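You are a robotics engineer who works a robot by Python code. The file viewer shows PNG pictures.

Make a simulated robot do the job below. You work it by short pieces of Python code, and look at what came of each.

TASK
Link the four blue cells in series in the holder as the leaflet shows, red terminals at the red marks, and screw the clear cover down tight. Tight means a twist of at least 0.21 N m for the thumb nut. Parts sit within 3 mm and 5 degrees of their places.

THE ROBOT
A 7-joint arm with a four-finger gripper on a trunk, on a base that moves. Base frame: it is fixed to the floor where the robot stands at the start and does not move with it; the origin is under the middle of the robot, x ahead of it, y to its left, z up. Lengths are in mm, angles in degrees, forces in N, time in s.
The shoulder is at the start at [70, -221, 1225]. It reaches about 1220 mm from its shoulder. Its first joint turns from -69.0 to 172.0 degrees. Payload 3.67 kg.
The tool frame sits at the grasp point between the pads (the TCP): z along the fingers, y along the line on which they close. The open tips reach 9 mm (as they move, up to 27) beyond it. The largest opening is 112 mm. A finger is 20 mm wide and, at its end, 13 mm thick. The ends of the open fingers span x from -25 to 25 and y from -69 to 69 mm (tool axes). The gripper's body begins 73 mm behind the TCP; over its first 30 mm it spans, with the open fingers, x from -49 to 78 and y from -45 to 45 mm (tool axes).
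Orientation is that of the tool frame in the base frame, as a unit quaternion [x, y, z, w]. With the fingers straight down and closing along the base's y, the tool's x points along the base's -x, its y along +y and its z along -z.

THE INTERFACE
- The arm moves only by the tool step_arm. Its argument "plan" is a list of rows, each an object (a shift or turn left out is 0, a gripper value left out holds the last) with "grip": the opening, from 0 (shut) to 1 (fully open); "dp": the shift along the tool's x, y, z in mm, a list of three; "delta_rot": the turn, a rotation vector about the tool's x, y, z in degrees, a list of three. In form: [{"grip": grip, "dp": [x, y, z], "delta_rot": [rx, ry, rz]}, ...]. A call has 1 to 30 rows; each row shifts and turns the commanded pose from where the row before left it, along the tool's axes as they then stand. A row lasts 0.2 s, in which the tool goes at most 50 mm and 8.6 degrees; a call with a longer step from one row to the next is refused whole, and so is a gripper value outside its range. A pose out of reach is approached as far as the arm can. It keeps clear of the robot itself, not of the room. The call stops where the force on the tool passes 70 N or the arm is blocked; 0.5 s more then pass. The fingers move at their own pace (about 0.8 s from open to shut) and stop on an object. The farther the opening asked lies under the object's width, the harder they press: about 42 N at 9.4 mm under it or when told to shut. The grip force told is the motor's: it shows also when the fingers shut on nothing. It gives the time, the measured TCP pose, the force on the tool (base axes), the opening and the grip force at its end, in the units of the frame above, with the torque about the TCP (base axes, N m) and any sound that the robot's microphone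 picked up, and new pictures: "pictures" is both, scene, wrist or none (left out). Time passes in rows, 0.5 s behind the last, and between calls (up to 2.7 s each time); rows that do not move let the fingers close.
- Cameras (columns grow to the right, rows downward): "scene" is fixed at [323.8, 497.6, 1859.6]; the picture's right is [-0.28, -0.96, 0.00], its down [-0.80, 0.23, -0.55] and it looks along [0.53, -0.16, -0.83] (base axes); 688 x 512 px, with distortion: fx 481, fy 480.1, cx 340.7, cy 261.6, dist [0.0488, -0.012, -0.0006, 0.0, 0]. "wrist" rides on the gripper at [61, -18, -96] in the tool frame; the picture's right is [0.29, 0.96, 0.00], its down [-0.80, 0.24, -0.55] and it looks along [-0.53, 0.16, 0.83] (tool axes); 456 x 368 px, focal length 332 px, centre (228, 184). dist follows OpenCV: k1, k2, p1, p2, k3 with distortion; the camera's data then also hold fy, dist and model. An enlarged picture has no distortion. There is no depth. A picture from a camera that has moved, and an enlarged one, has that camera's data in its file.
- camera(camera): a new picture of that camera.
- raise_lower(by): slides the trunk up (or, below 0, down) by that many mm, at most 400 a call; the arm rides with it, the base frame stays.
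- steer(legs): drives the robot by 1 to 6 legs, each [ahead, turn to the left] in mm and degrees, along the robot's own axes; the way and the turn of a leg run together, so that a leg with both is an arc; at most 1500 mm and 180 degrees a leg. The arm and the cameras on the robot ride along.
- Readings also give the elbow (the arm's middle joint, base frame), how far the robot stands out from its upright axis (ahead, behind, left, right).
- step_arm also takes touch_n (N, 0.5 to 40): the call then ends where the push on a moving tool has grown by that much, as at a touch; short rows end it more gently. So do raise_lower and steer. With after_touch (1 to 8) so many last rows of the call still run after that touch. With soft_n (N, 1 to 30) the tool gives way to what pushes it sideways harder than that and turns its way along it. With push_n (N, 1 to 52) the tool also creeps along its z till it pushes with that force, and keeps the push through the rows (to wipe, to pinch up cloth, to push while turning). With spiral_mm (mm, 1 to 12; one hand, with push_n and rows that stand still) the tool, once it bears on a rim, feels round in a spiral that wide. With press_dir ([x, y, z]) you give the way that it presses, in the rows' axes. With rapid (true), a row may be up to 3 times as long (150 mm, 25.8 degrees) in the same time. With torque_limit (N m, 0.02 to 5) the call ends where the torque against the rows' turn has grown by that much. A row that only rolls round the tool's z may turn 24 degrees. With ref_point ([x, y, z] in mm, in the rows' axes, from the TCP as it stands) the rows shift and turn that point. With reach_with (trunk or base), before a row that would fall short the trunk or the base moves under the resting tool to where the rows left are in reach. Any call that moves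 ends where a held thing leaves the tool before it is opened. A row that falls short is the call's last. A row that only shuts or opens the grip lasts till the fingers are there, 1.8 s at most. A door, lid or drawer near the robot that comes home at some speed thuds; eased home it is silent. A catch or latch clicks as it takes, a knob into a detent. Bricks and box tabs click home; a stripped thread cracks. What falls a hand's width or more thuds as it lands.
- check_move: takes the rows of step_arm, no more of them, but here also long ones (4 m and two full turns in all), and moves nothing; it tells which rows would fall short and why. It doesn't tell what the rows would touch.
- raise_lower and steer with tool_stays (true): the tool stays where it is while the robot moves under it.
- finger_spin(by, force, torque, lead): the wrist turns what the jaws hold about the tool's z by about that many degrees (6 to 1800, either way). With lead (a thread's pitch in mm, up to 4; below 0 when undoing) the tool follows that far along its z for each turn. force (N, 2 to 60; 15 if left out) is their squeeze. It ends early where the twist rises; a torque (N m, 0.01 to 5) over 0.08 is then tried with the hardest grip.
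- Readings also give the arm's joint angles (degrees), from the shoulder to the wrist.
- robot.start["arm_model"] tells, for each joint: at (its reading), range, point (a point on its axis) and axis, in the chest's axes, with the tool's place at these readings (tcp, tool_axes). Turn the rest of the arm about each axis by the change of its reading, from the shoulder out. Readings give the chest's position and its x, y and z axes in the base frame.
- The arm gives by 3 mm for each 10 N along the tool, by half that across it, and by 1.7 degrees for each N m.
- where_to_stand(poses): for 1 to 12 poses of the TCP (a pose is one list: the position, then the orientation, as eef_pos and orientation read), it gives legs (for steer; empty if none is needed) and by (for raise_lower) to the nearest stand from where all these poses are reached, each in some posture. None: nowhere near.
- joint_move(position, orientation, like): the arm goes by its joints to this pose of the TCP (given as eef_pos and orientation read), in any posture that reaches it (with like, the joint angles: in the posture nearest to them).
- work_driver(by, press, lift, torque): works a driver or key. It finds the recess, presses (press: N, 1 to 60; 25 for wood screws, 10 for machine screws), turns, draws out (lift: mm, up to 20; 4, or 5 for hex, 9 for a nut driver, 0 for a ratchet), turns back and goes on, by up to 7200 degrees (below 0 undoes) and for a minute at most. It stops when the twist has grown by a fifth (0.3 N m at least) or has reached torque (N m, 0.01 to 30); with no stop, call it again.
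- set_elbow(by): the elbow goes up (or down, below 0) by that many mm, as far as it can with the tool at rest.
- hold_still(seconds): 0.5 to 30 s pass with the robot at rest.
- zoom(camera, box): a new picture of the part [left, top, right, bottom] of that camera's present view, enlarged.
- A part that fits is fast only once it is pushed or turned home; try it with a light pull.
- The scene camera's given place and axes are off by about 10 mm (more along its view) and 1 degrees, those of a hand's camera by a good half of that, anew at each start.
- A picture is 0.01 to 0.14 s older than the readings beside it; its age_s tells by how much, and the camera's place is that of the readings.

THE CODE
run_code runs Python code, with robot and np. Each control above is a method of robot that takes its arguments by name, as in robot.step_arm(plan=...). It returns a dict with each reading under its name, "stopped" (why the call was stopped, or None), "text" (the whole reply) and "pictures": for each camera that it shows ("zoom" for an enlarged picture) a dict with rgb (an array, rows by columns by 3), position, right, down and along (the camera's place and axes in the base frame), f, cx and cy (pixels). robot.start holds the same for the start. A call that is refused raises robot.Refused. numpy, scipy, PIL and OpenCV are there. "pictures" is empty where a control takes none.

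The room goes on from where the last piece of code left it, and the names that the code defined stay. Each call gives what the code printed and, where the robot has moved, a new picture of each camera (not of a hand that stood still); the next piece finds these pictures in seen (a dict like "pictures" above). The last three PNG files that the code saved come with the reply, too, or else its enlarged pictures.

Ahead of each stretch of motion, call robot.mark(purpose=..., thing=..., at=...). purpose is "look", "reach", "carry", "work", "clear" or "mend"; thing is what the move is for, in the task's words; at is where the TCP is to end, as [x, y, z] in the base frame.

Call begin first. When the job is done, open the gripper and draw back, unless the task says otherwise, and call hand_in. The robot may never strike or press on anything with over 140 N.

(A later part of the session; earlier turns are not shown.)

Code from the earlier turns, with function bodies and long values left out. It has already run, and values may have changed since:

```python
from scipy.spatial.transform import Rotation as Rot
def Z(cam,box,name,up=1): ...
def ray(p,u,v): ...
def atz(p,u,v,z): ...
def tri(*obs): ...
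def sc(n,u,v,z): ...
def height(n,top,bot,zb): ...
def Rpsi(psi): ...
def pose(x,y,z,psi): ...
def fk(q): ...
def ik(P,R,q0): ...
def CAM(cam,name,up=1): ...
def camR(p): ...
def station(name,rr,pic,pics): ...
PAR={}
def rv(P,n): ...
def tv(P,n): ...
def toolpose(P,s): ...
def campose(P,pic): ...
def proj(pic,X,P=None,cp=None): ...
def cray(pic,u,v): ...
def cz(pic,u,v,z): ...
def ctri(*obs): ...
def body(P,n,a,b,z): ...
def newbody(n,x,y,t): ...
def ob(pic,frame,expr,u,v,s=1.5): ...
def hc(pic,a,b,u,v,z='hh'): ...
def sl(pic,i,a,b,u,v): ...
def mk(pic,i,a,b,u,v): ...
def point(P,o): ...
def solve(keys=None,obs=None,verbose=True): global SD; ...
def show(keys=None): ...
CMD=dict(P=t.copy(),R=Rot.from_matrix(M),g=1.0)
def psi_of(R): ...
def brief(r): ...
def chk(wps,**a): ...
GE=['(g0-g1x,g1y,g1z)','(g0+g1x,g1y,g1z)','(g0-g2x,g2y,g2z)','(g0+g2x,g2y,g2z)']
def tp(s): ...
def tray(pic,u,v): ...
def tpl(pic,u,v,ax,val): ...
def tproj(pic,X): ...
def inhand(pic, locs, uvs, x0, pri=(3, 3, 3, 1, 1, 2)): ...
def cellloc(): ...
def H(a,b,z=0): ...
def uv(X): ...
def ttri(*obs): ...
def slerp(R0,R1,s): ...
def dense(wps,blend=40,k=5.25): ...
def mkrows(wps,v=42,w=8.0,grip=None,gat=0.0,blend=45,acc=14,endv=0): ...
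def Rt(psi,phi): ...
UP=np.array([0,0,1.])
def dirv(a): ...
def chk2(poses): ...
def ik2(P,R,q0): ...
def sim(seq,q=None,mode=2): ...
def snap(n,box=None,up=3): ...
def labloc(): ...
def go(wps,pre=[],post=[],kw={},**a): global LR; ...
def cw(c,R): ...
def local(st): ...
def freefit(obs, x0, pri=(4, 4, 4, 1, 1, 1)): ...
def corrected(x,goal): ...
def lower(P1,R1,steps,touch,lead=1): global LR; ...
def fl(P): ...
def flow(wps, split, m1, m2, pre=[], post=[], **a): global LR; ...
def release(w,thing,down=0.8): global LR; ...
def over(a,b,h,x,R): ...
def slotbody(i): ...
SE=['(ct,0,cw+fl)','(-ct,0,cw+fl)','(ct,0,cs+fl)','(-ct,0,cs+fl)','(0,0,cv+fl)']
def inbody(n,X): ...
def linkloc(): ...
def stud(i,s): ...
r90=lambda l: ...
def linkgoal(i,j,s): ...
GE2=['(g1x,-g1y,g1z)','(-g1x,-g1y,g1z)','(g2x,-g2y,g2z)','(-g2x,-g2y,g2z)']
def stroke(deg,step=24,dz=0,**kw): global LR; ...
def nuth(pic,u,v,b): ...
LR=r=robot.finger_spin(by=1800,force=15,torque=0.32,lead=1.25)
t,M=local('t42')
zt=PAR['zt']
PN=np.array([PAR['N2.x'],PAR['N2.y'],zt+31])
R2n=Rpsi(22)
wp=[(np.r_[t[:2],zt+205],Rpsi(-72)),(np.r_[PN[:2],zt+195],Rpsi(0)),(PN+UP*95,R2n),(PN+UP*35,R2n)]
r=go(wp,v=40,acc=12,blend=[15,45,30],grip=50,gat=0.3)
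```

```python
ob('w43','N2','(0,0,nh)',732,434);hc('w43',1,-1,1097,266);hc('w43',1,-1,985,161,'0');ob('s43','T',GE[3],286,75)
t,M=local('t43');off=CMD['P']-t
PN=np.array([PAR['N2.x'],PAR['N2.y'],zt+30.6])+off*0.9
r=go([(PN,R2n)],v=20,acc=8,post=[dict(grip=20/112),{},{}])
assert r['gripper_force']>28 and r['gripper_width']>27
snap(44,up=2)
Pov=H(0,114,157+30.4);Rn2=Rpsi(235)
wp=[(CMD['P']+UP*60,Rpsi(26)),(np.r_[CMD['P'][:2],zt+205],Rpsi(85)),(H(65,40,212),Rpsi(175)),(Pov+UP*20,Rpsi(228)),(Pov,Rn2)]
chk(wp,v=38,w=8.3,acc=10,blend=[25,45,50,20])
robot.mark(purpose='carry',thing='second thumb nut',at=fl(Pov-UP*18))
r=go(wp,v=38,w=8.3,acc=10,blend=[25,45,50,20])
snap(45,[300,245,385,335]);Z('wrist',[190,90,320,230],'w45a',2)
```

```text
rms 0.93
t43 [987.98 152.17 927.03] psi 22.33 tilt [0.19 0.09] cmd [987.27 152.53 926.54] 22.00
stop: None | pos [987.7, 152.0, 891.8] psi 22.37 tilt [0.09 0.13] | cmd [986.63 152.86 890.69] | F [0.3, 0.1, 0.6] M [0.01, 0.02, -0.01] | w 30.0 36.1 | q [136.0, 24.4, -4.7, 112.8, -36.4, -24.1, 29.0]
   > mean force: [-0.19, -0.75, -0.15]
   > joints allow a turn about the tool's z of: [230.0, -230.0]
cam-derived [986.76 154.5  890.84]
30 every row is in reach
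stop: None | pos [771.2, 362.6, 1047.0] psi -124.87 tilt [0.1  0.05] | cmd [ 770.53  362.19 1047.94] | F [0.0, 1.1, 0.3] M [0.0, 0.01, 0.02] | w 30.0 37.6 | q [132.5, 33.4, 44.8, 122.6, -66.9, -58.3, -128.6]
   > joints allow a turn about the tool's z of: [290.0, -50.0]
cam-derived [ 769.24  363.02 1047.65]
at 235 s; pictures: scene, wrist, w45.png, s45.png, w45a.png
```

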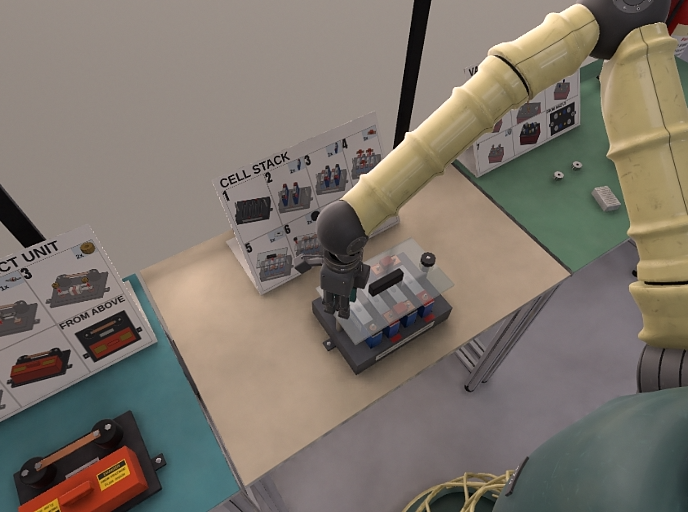

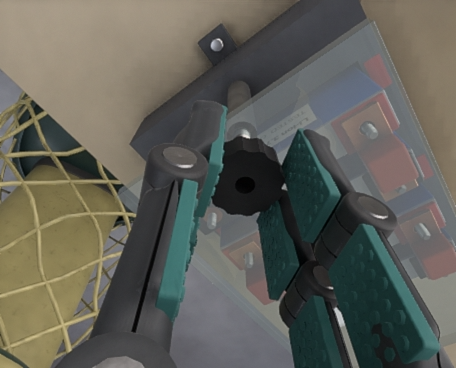

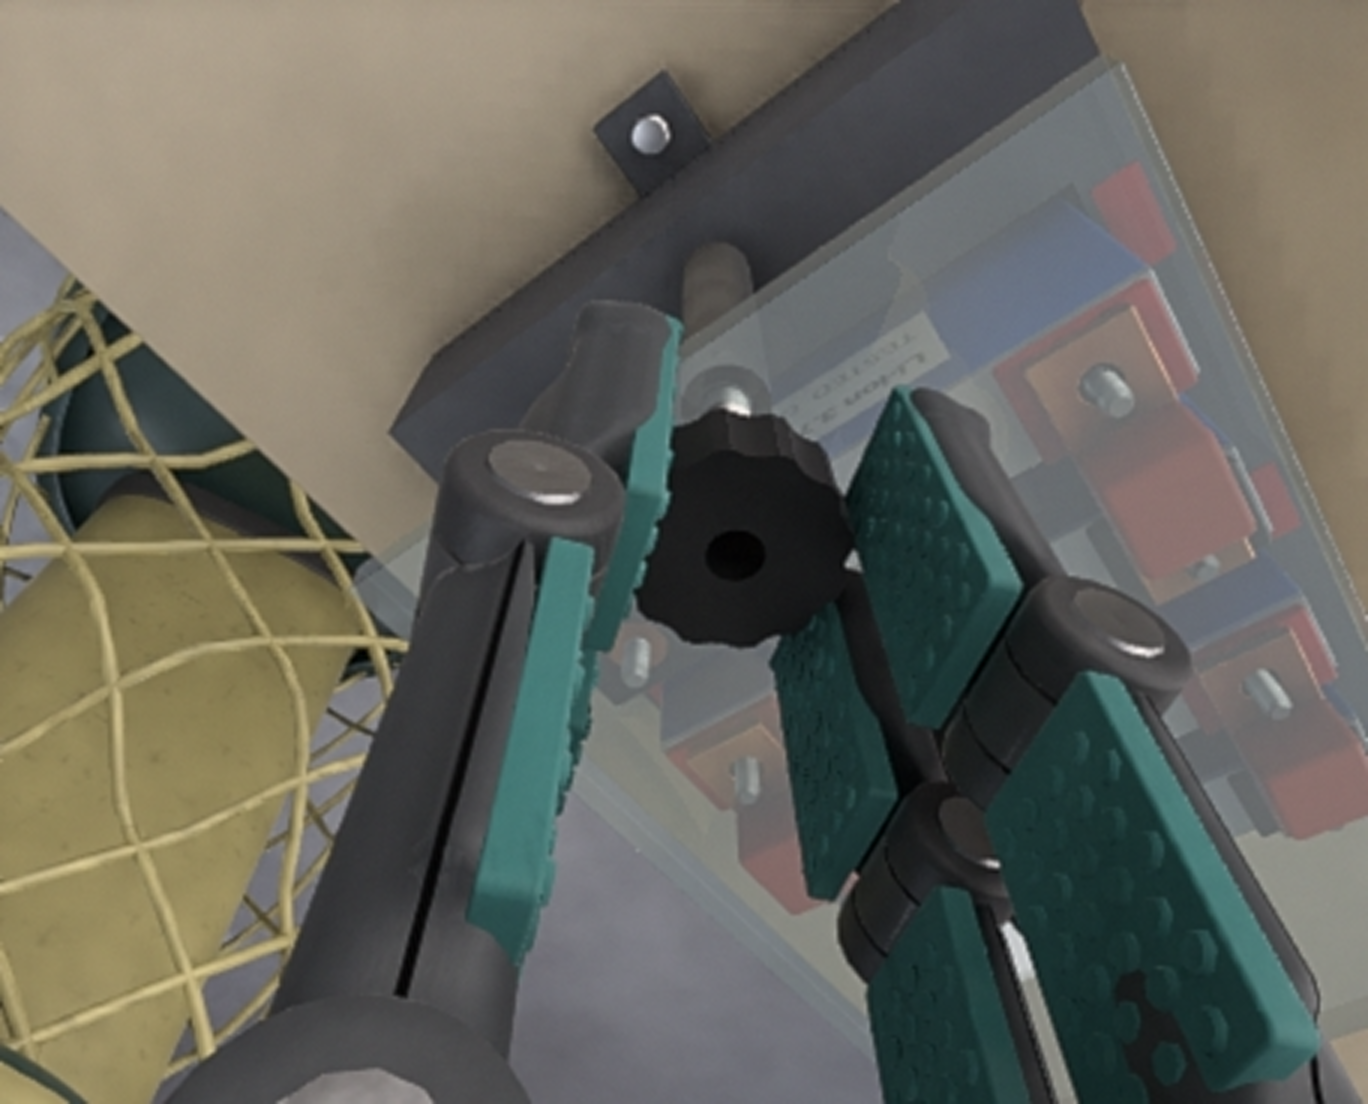

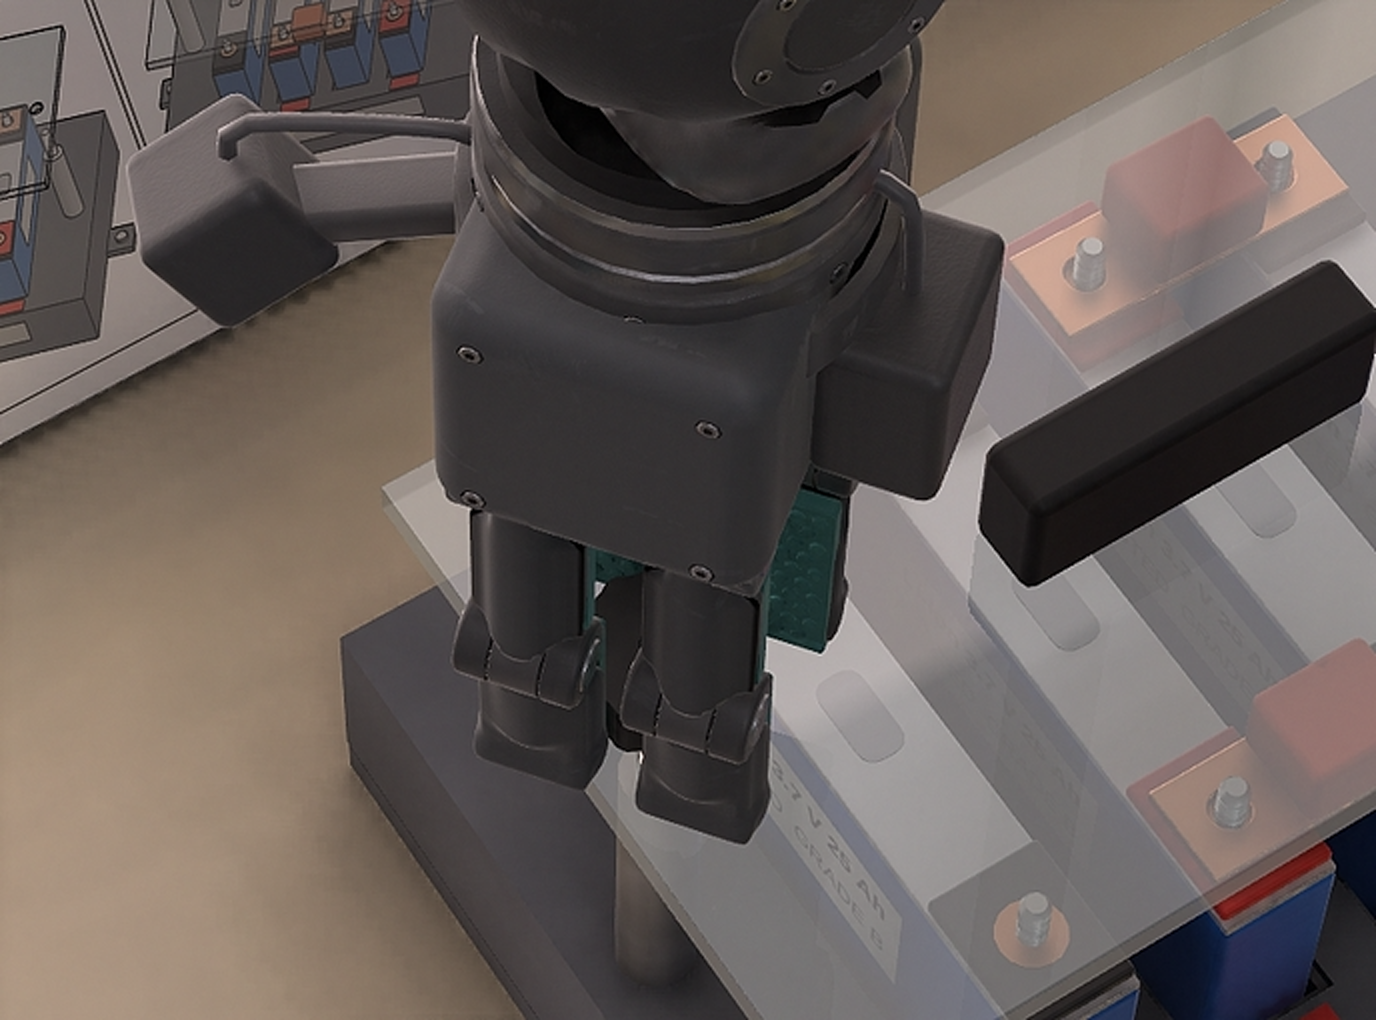

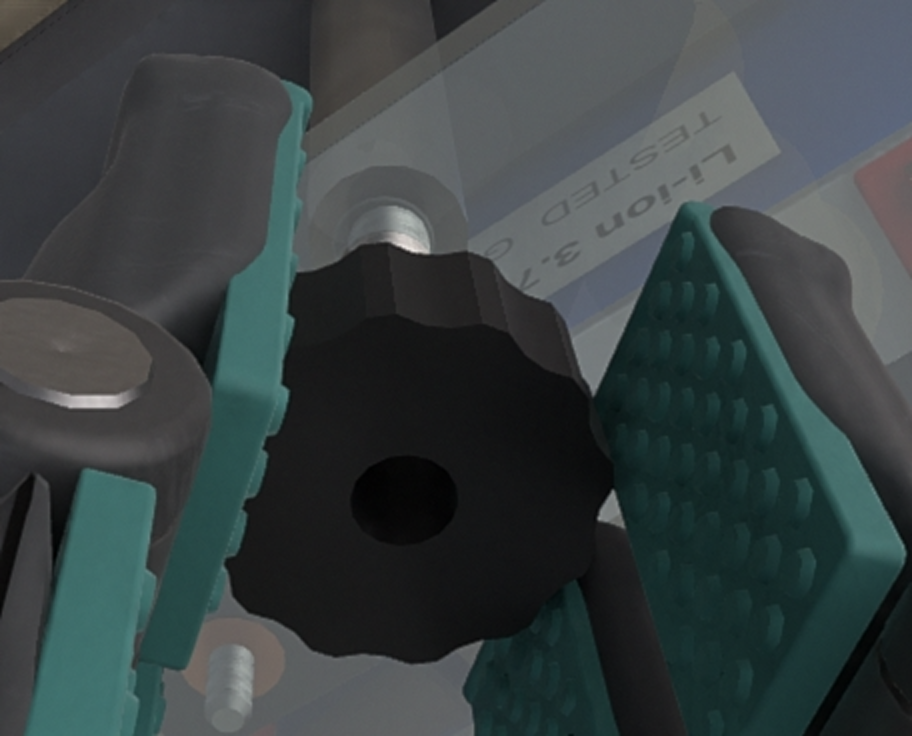

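```python
for e,q in zip(GE2,[(469,354),(708,430),(472,499),(701,573)]): ob('s45','T',e,*q)
hc('w45',-1,1,388,432);mk('w45',1,1,1,1138,161);mk('w45',1,1,-1,1180,251);mk('w45',1,0,1,1092,191);ob('w45a','S1',SE[3],228,717,s=3);ob('w45','S1',SE[2],1119,404,s=2);ob('w45a','H','(0,pb,psh)',390,238,s=3)
t,M=local('t45');nt=tpl('w45a',404,500,2,14.2);X=t+M@(nt+[0,0,16]);print('nut in tool',nt,'nut bottom',uv(X),X[2]-PAR['zt'])
d=H(0,PAR['pb'],0)-np.r_[X[:2],PAR['zt']]
assert np.linalg.norm(d)<2
r=lower(CMD['P']+d-UP*2,CMD['R'],[1.2]*4+[2]*4+[1.3]*5,4)
snap(46,[300,245,385,335],up=2)
```

```text
rms 0.61
t45 [ 770.11  362.96 1047.6 ] psi -124.76 tilt [0.15 0.16] cmd [ 770.53  362.19 1047.94] -125.00
nut in tool [-0.02  0.25 14.2 ] nut bottom [ -0.01 114.76] 156.86199115579632
stop: stopped in row 13: the force on the tool changed by as much as was asked; the commanded pose now lies on the row's line, as far along as the tool got | pos [770.5, 361.6, 1028.8] psi -124.97 tilt [-0.05  0.1 ] | cmd [ 770.79  361.43 1028.8 ] | F [-2.0, -0.1, 0.4] M [0.02, -0.03, 0.02] | w 30.0 37.0 | q [131.1, 33.2, 44.2, 122.8, -68.8, -57.1, -127.5]
   > joints allow a turn about the tool's z of: [290.0, -50.0]
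   > stopped in row 13: the force on the tool changed by as much as was asked; the commanded pose now lies on the row's line, as far along as the tool got
cam-derived [ 769.47  361.63 1030.16]
at 238 s; pictures: scene, wrist, w46.png, s46.png
```

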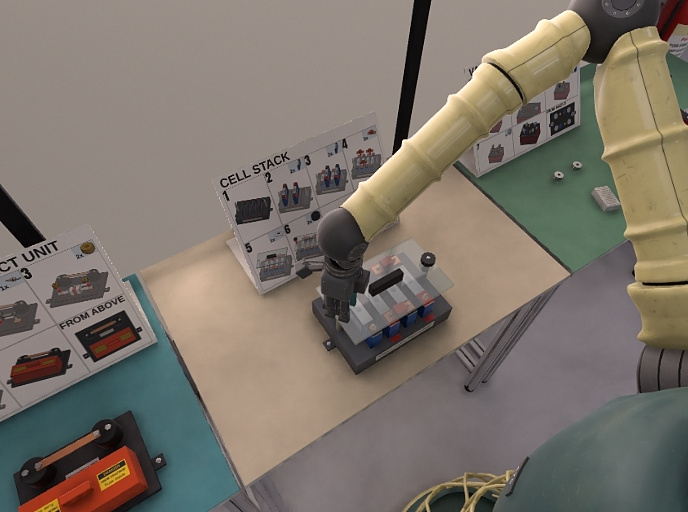

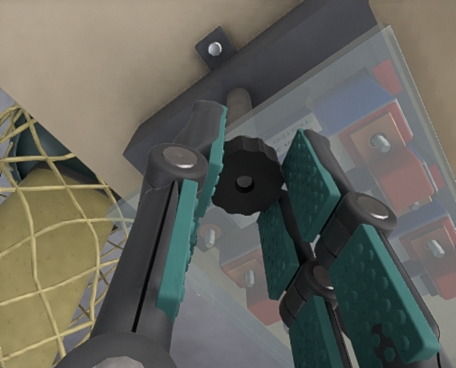

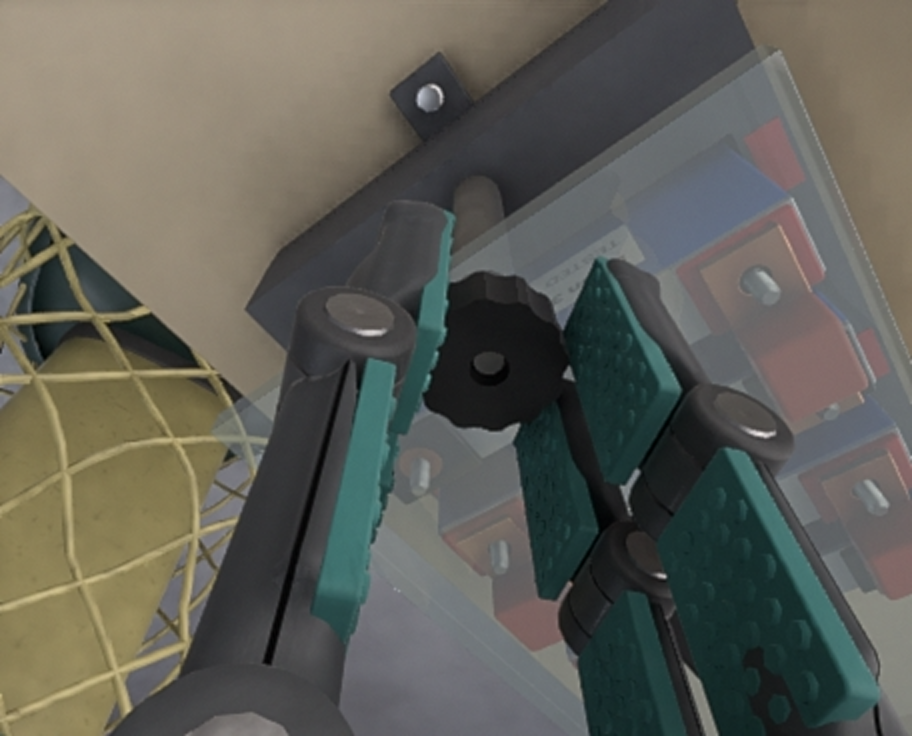

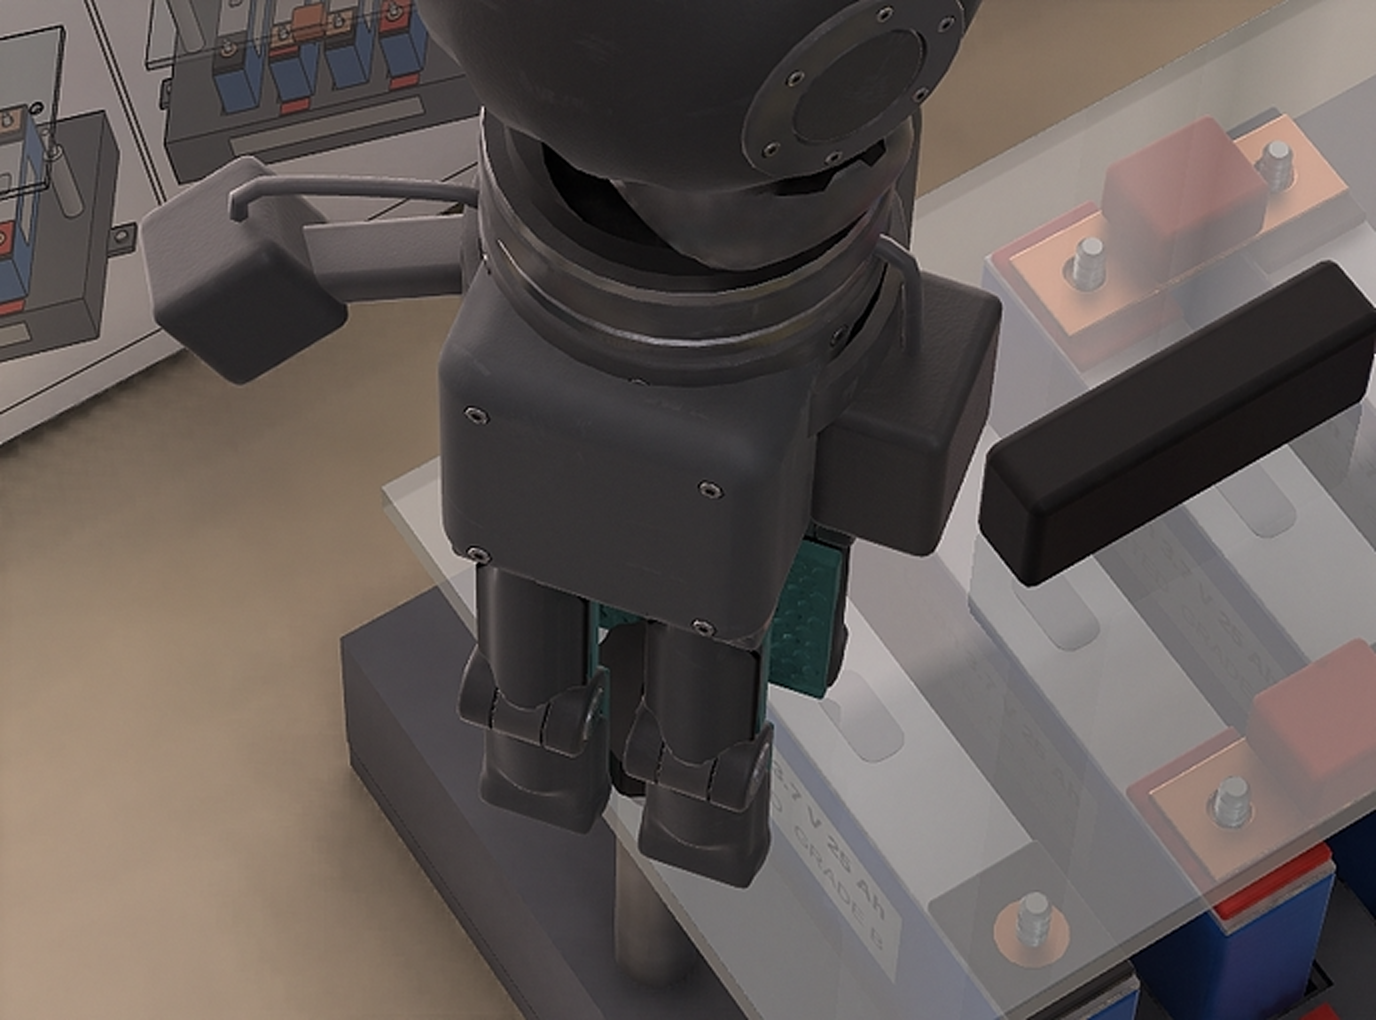

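```python
robot.mark(purpose='work',thing='second thumb nut',at=fl(H(0,114,163)))
stroke(280,push_n=4,torque_limit=0.15)
print(LR['text'][:1500])
```

```text
stop: None | pos [770.6, 361.8, 1028.2] psi -45.03 tilt [-0.27  0.24] | cmd [ 770.79  361.43 1028.2 ] | F [1.8, 5.5, 2.8] M [-0.04, -0.04, -0.03] | w 30.0 36.7 | q [152.1, -14.0, 4.9, 122.8, 21.1, -29.2, 75.6]
   > joints allow a turn about the tool's z of: [0.0, -330.0]
clock: 242.3
eef_pos: [770.6, 361.8, 1028.2]
orientation: [0.383, 0.924, 0.003, -0.001]
contact_force: [1.8, 5.5, 2.8]
moment: [-0.04, -0.04, -0.03]
gripper_width: 30.0
gripper_force: 36.7
joint angles: [152.1, -14.0, 4.9, 122.8, 21.1, -29.2, 75.6]
elbow: [552.7, 210.8, 1655.1]
joints allow a turn about the tool's z of: [0.0, -330.0]
trunk travel left (down, up): [-672.0, 168.0]
robot x, y, heading: [226.4, 80.4, 38.3]
stands out: [663.0, 280.0, 300.0, 303.0]
chest position: [227.2, 78.1, 1222.6]
chest axes: [[0.7869, 0.617, -0.0002], [-0.617, 0.7869, 0.0001], [0.0002, 0.0001, 1.0]]
at 242 s; pictures: scene, wrist
```

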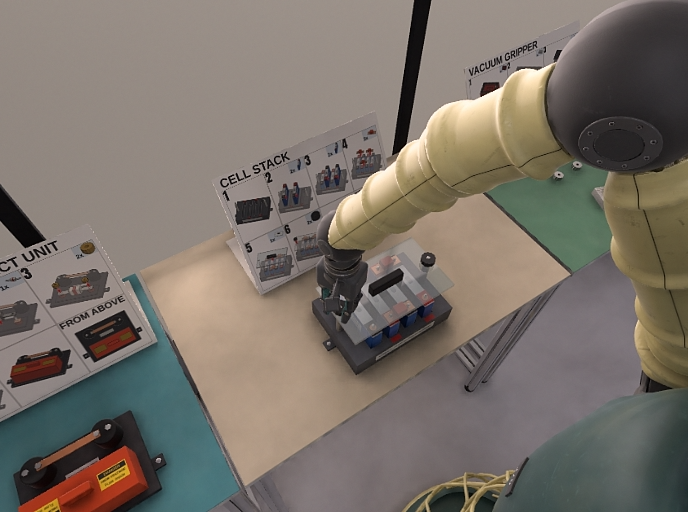

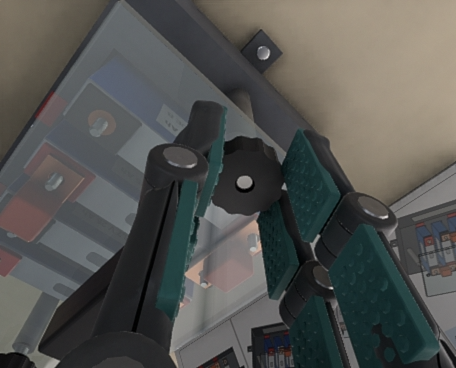

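```python
LR=r=robot.finger_spin(by=1800,force=15,torque=0.32,lead=1.25);brief(r)
print(r['text'][:1500])
```

```text
stop: the twist at the wrist rose to the torque asked for | pos [768.9, 363.0, 1024.7] psi 99.24 tilt [ 0.17 -0.15] | cmd [ 770.79  361.43 1028.2 ] | F [-1.0, -0.2, 0.1] M [0.0, 0.01, 0.0] | w 45.1 0.1 | q [144.8, 13.7, 23.6, 122.9, -44.3, -35.7, -10.0]
   > mean force: [0.76, 0.15, 0.12]
   > fingers rolled: 1174.0
   > strokes: 9
   > stopped: the twist at the wrist rose to the torque asked for
clock: 302.9
eef_pos: [768.9, 363.0, 1024.7]
orientation: [0.762, -0.648, 0.0, -0.002]
contact_force: [-1.0, -0.2, 0.1]
mean force: [0.76, 0.15, 0.12]
moment: [0.0, 0.01, 0.0]
gripper_width: 45.1
gripper_force: 0.1
joint angles: [144.8, 13.7, 23.6, 122.9, -44.3, -35.7, -10.0]
elbow: [739.4, 57.5, 1619.7]
trunk travel left (down, up): [-672.0, 168.0]
robot x, y, heading: [226.4, 80.4, 38.3]
stands out: [671.0, 280.0, 300.0, 413.0]
chest position: [227.2, 77.0, 1222.4]
chest axes: [[0.7868, 0.6172, -0.0001], [-0.6172, 0.7868, 0.0002], [0.0002, -0.0001, 1.0]]
fingers rolled: 1174.0
strokes: 9
stopped: the twist at the wrist rose to the torque asked for
at 303 s; pictures: scene, wrist
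```

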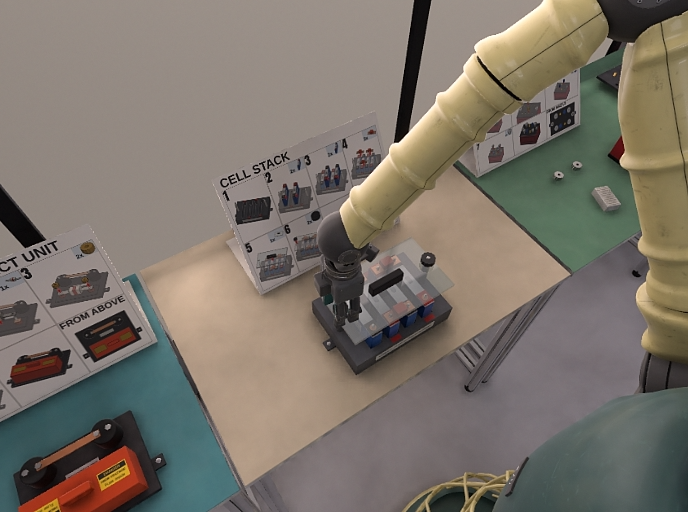

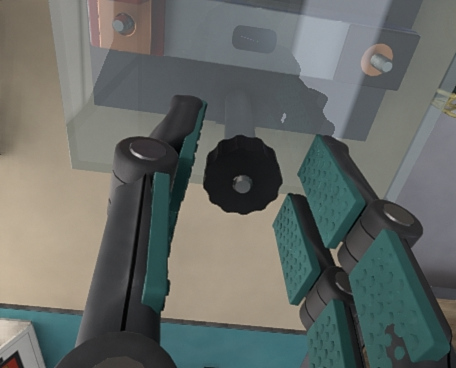

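```python
CMD['P']=np.array(r['eef_pos'],float); CMD['R']=Rot.from_quat(r['orientation'])
P1=CMD['P']+UP*60
P2=H(-40,175,330)
print(P1,P2)
robot.mark(purpose='clear',thing='second thumb nut',at=fl(P2))
go([(P1,CMD['R']),(P2,CMD['R'])])
```

```text
[ 768.9  363.  1084.7] [ 713.76  407.99 1190.54]
stop: None | pos [715.8, 407.9, 1190.7] psi 99.24 tilt [ 0.17 -0.15] | cmd [ 713.76  407.99 1190.54] | F [-0.1, 0.4, 0.2] M [-0.03, 0.0, -0.03] | w 45.1 0.1 | q [155.6, 14.8, 34.8, 117.9, -32.4, -53.3, -11.9]
   > joints allow a turn about the tool's z of: [140.0, -190.0]
at 305 s; pictures: scene, wrist
```

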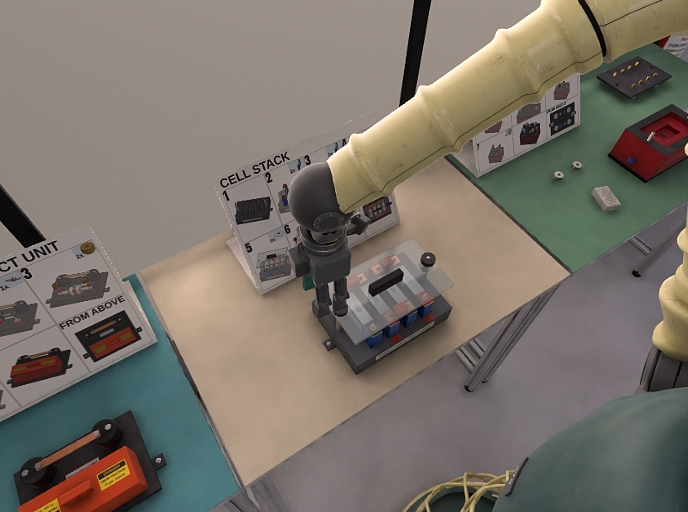

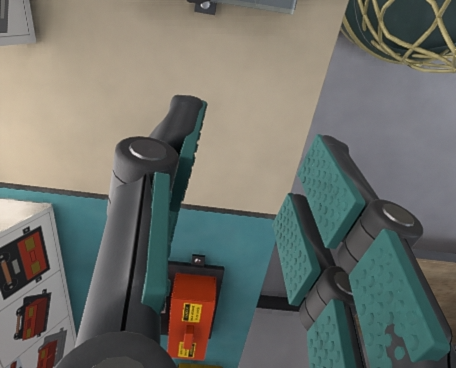

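```python
p=Z('scene',[305,235,460,375],'fin',2)
p2=Z('scene',[205,105,410,300],'fin_leaf',2)
```

```text
at 305 s; pictures: fin.png, fin_leaf.png
```

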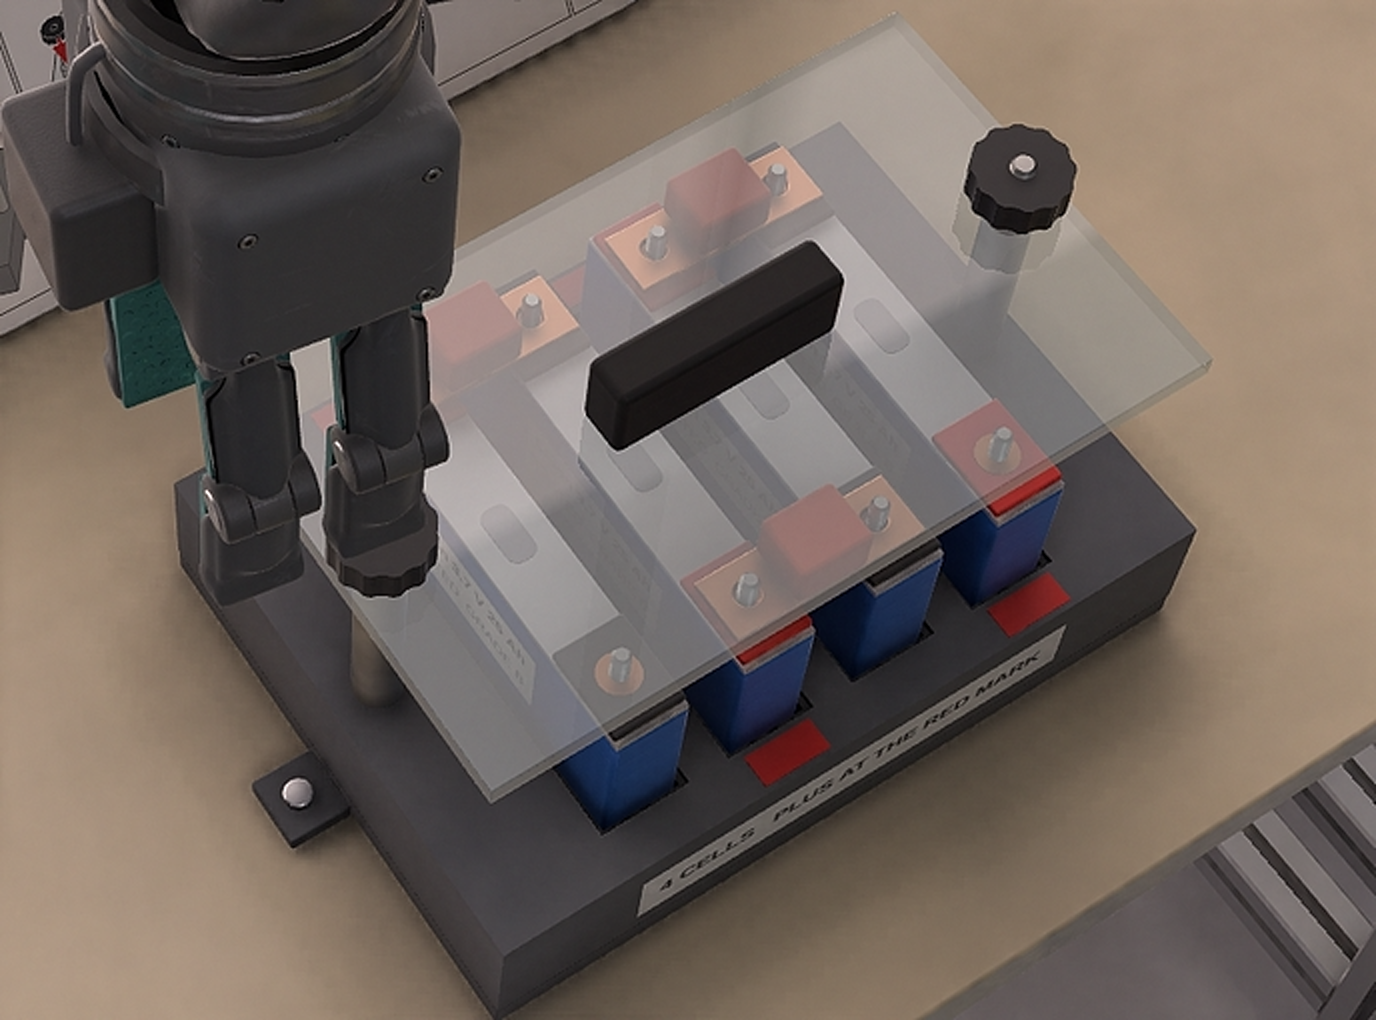

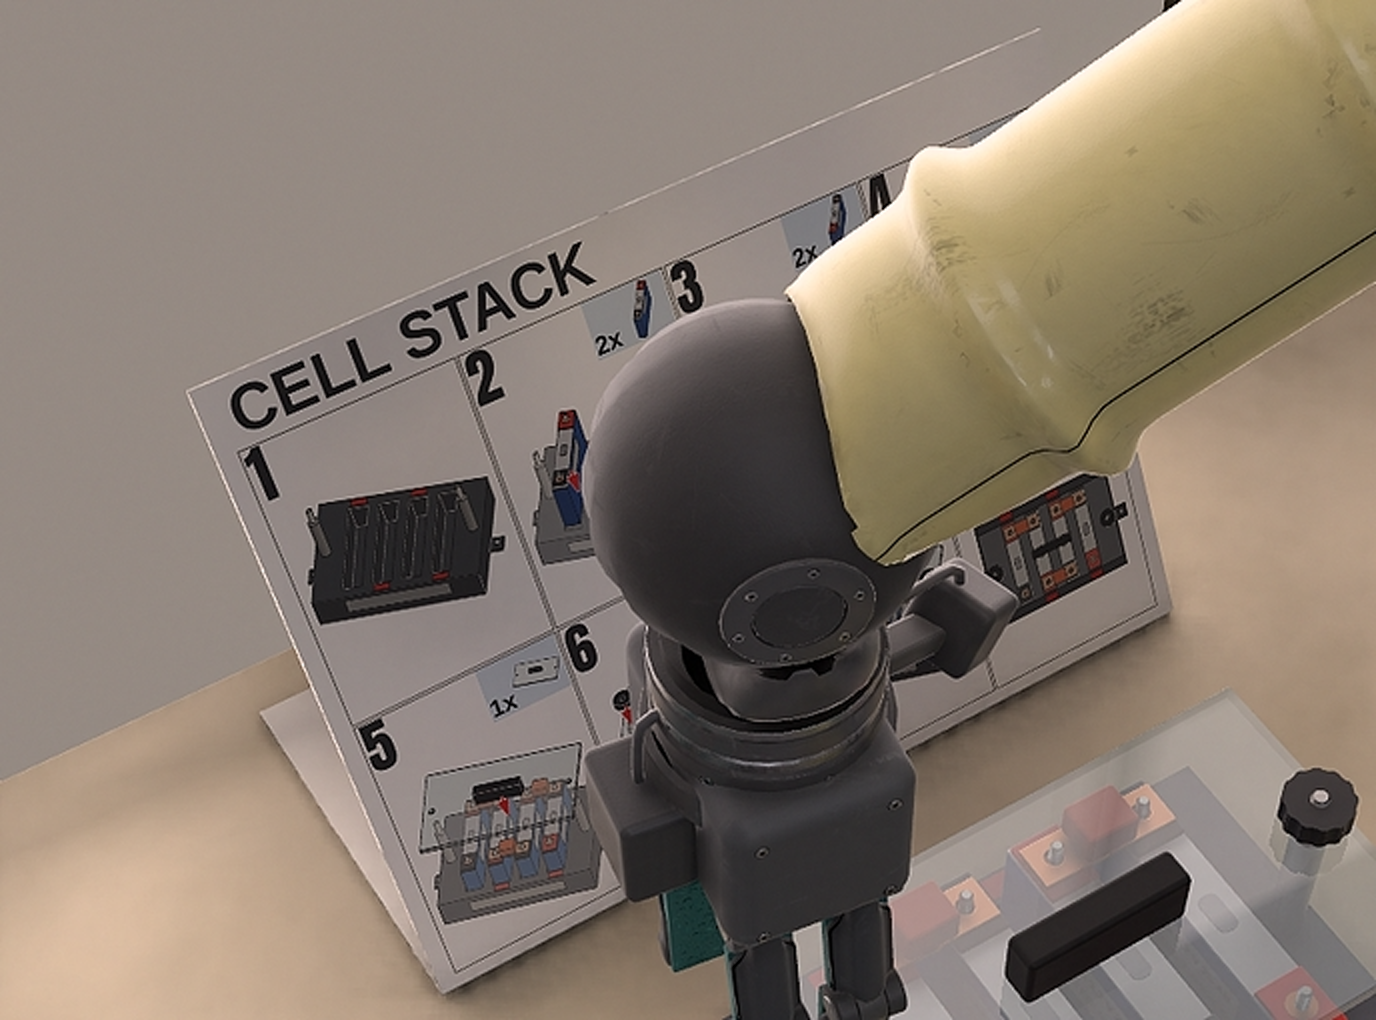

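Request:
hand_in()

```text
Handed in.
```

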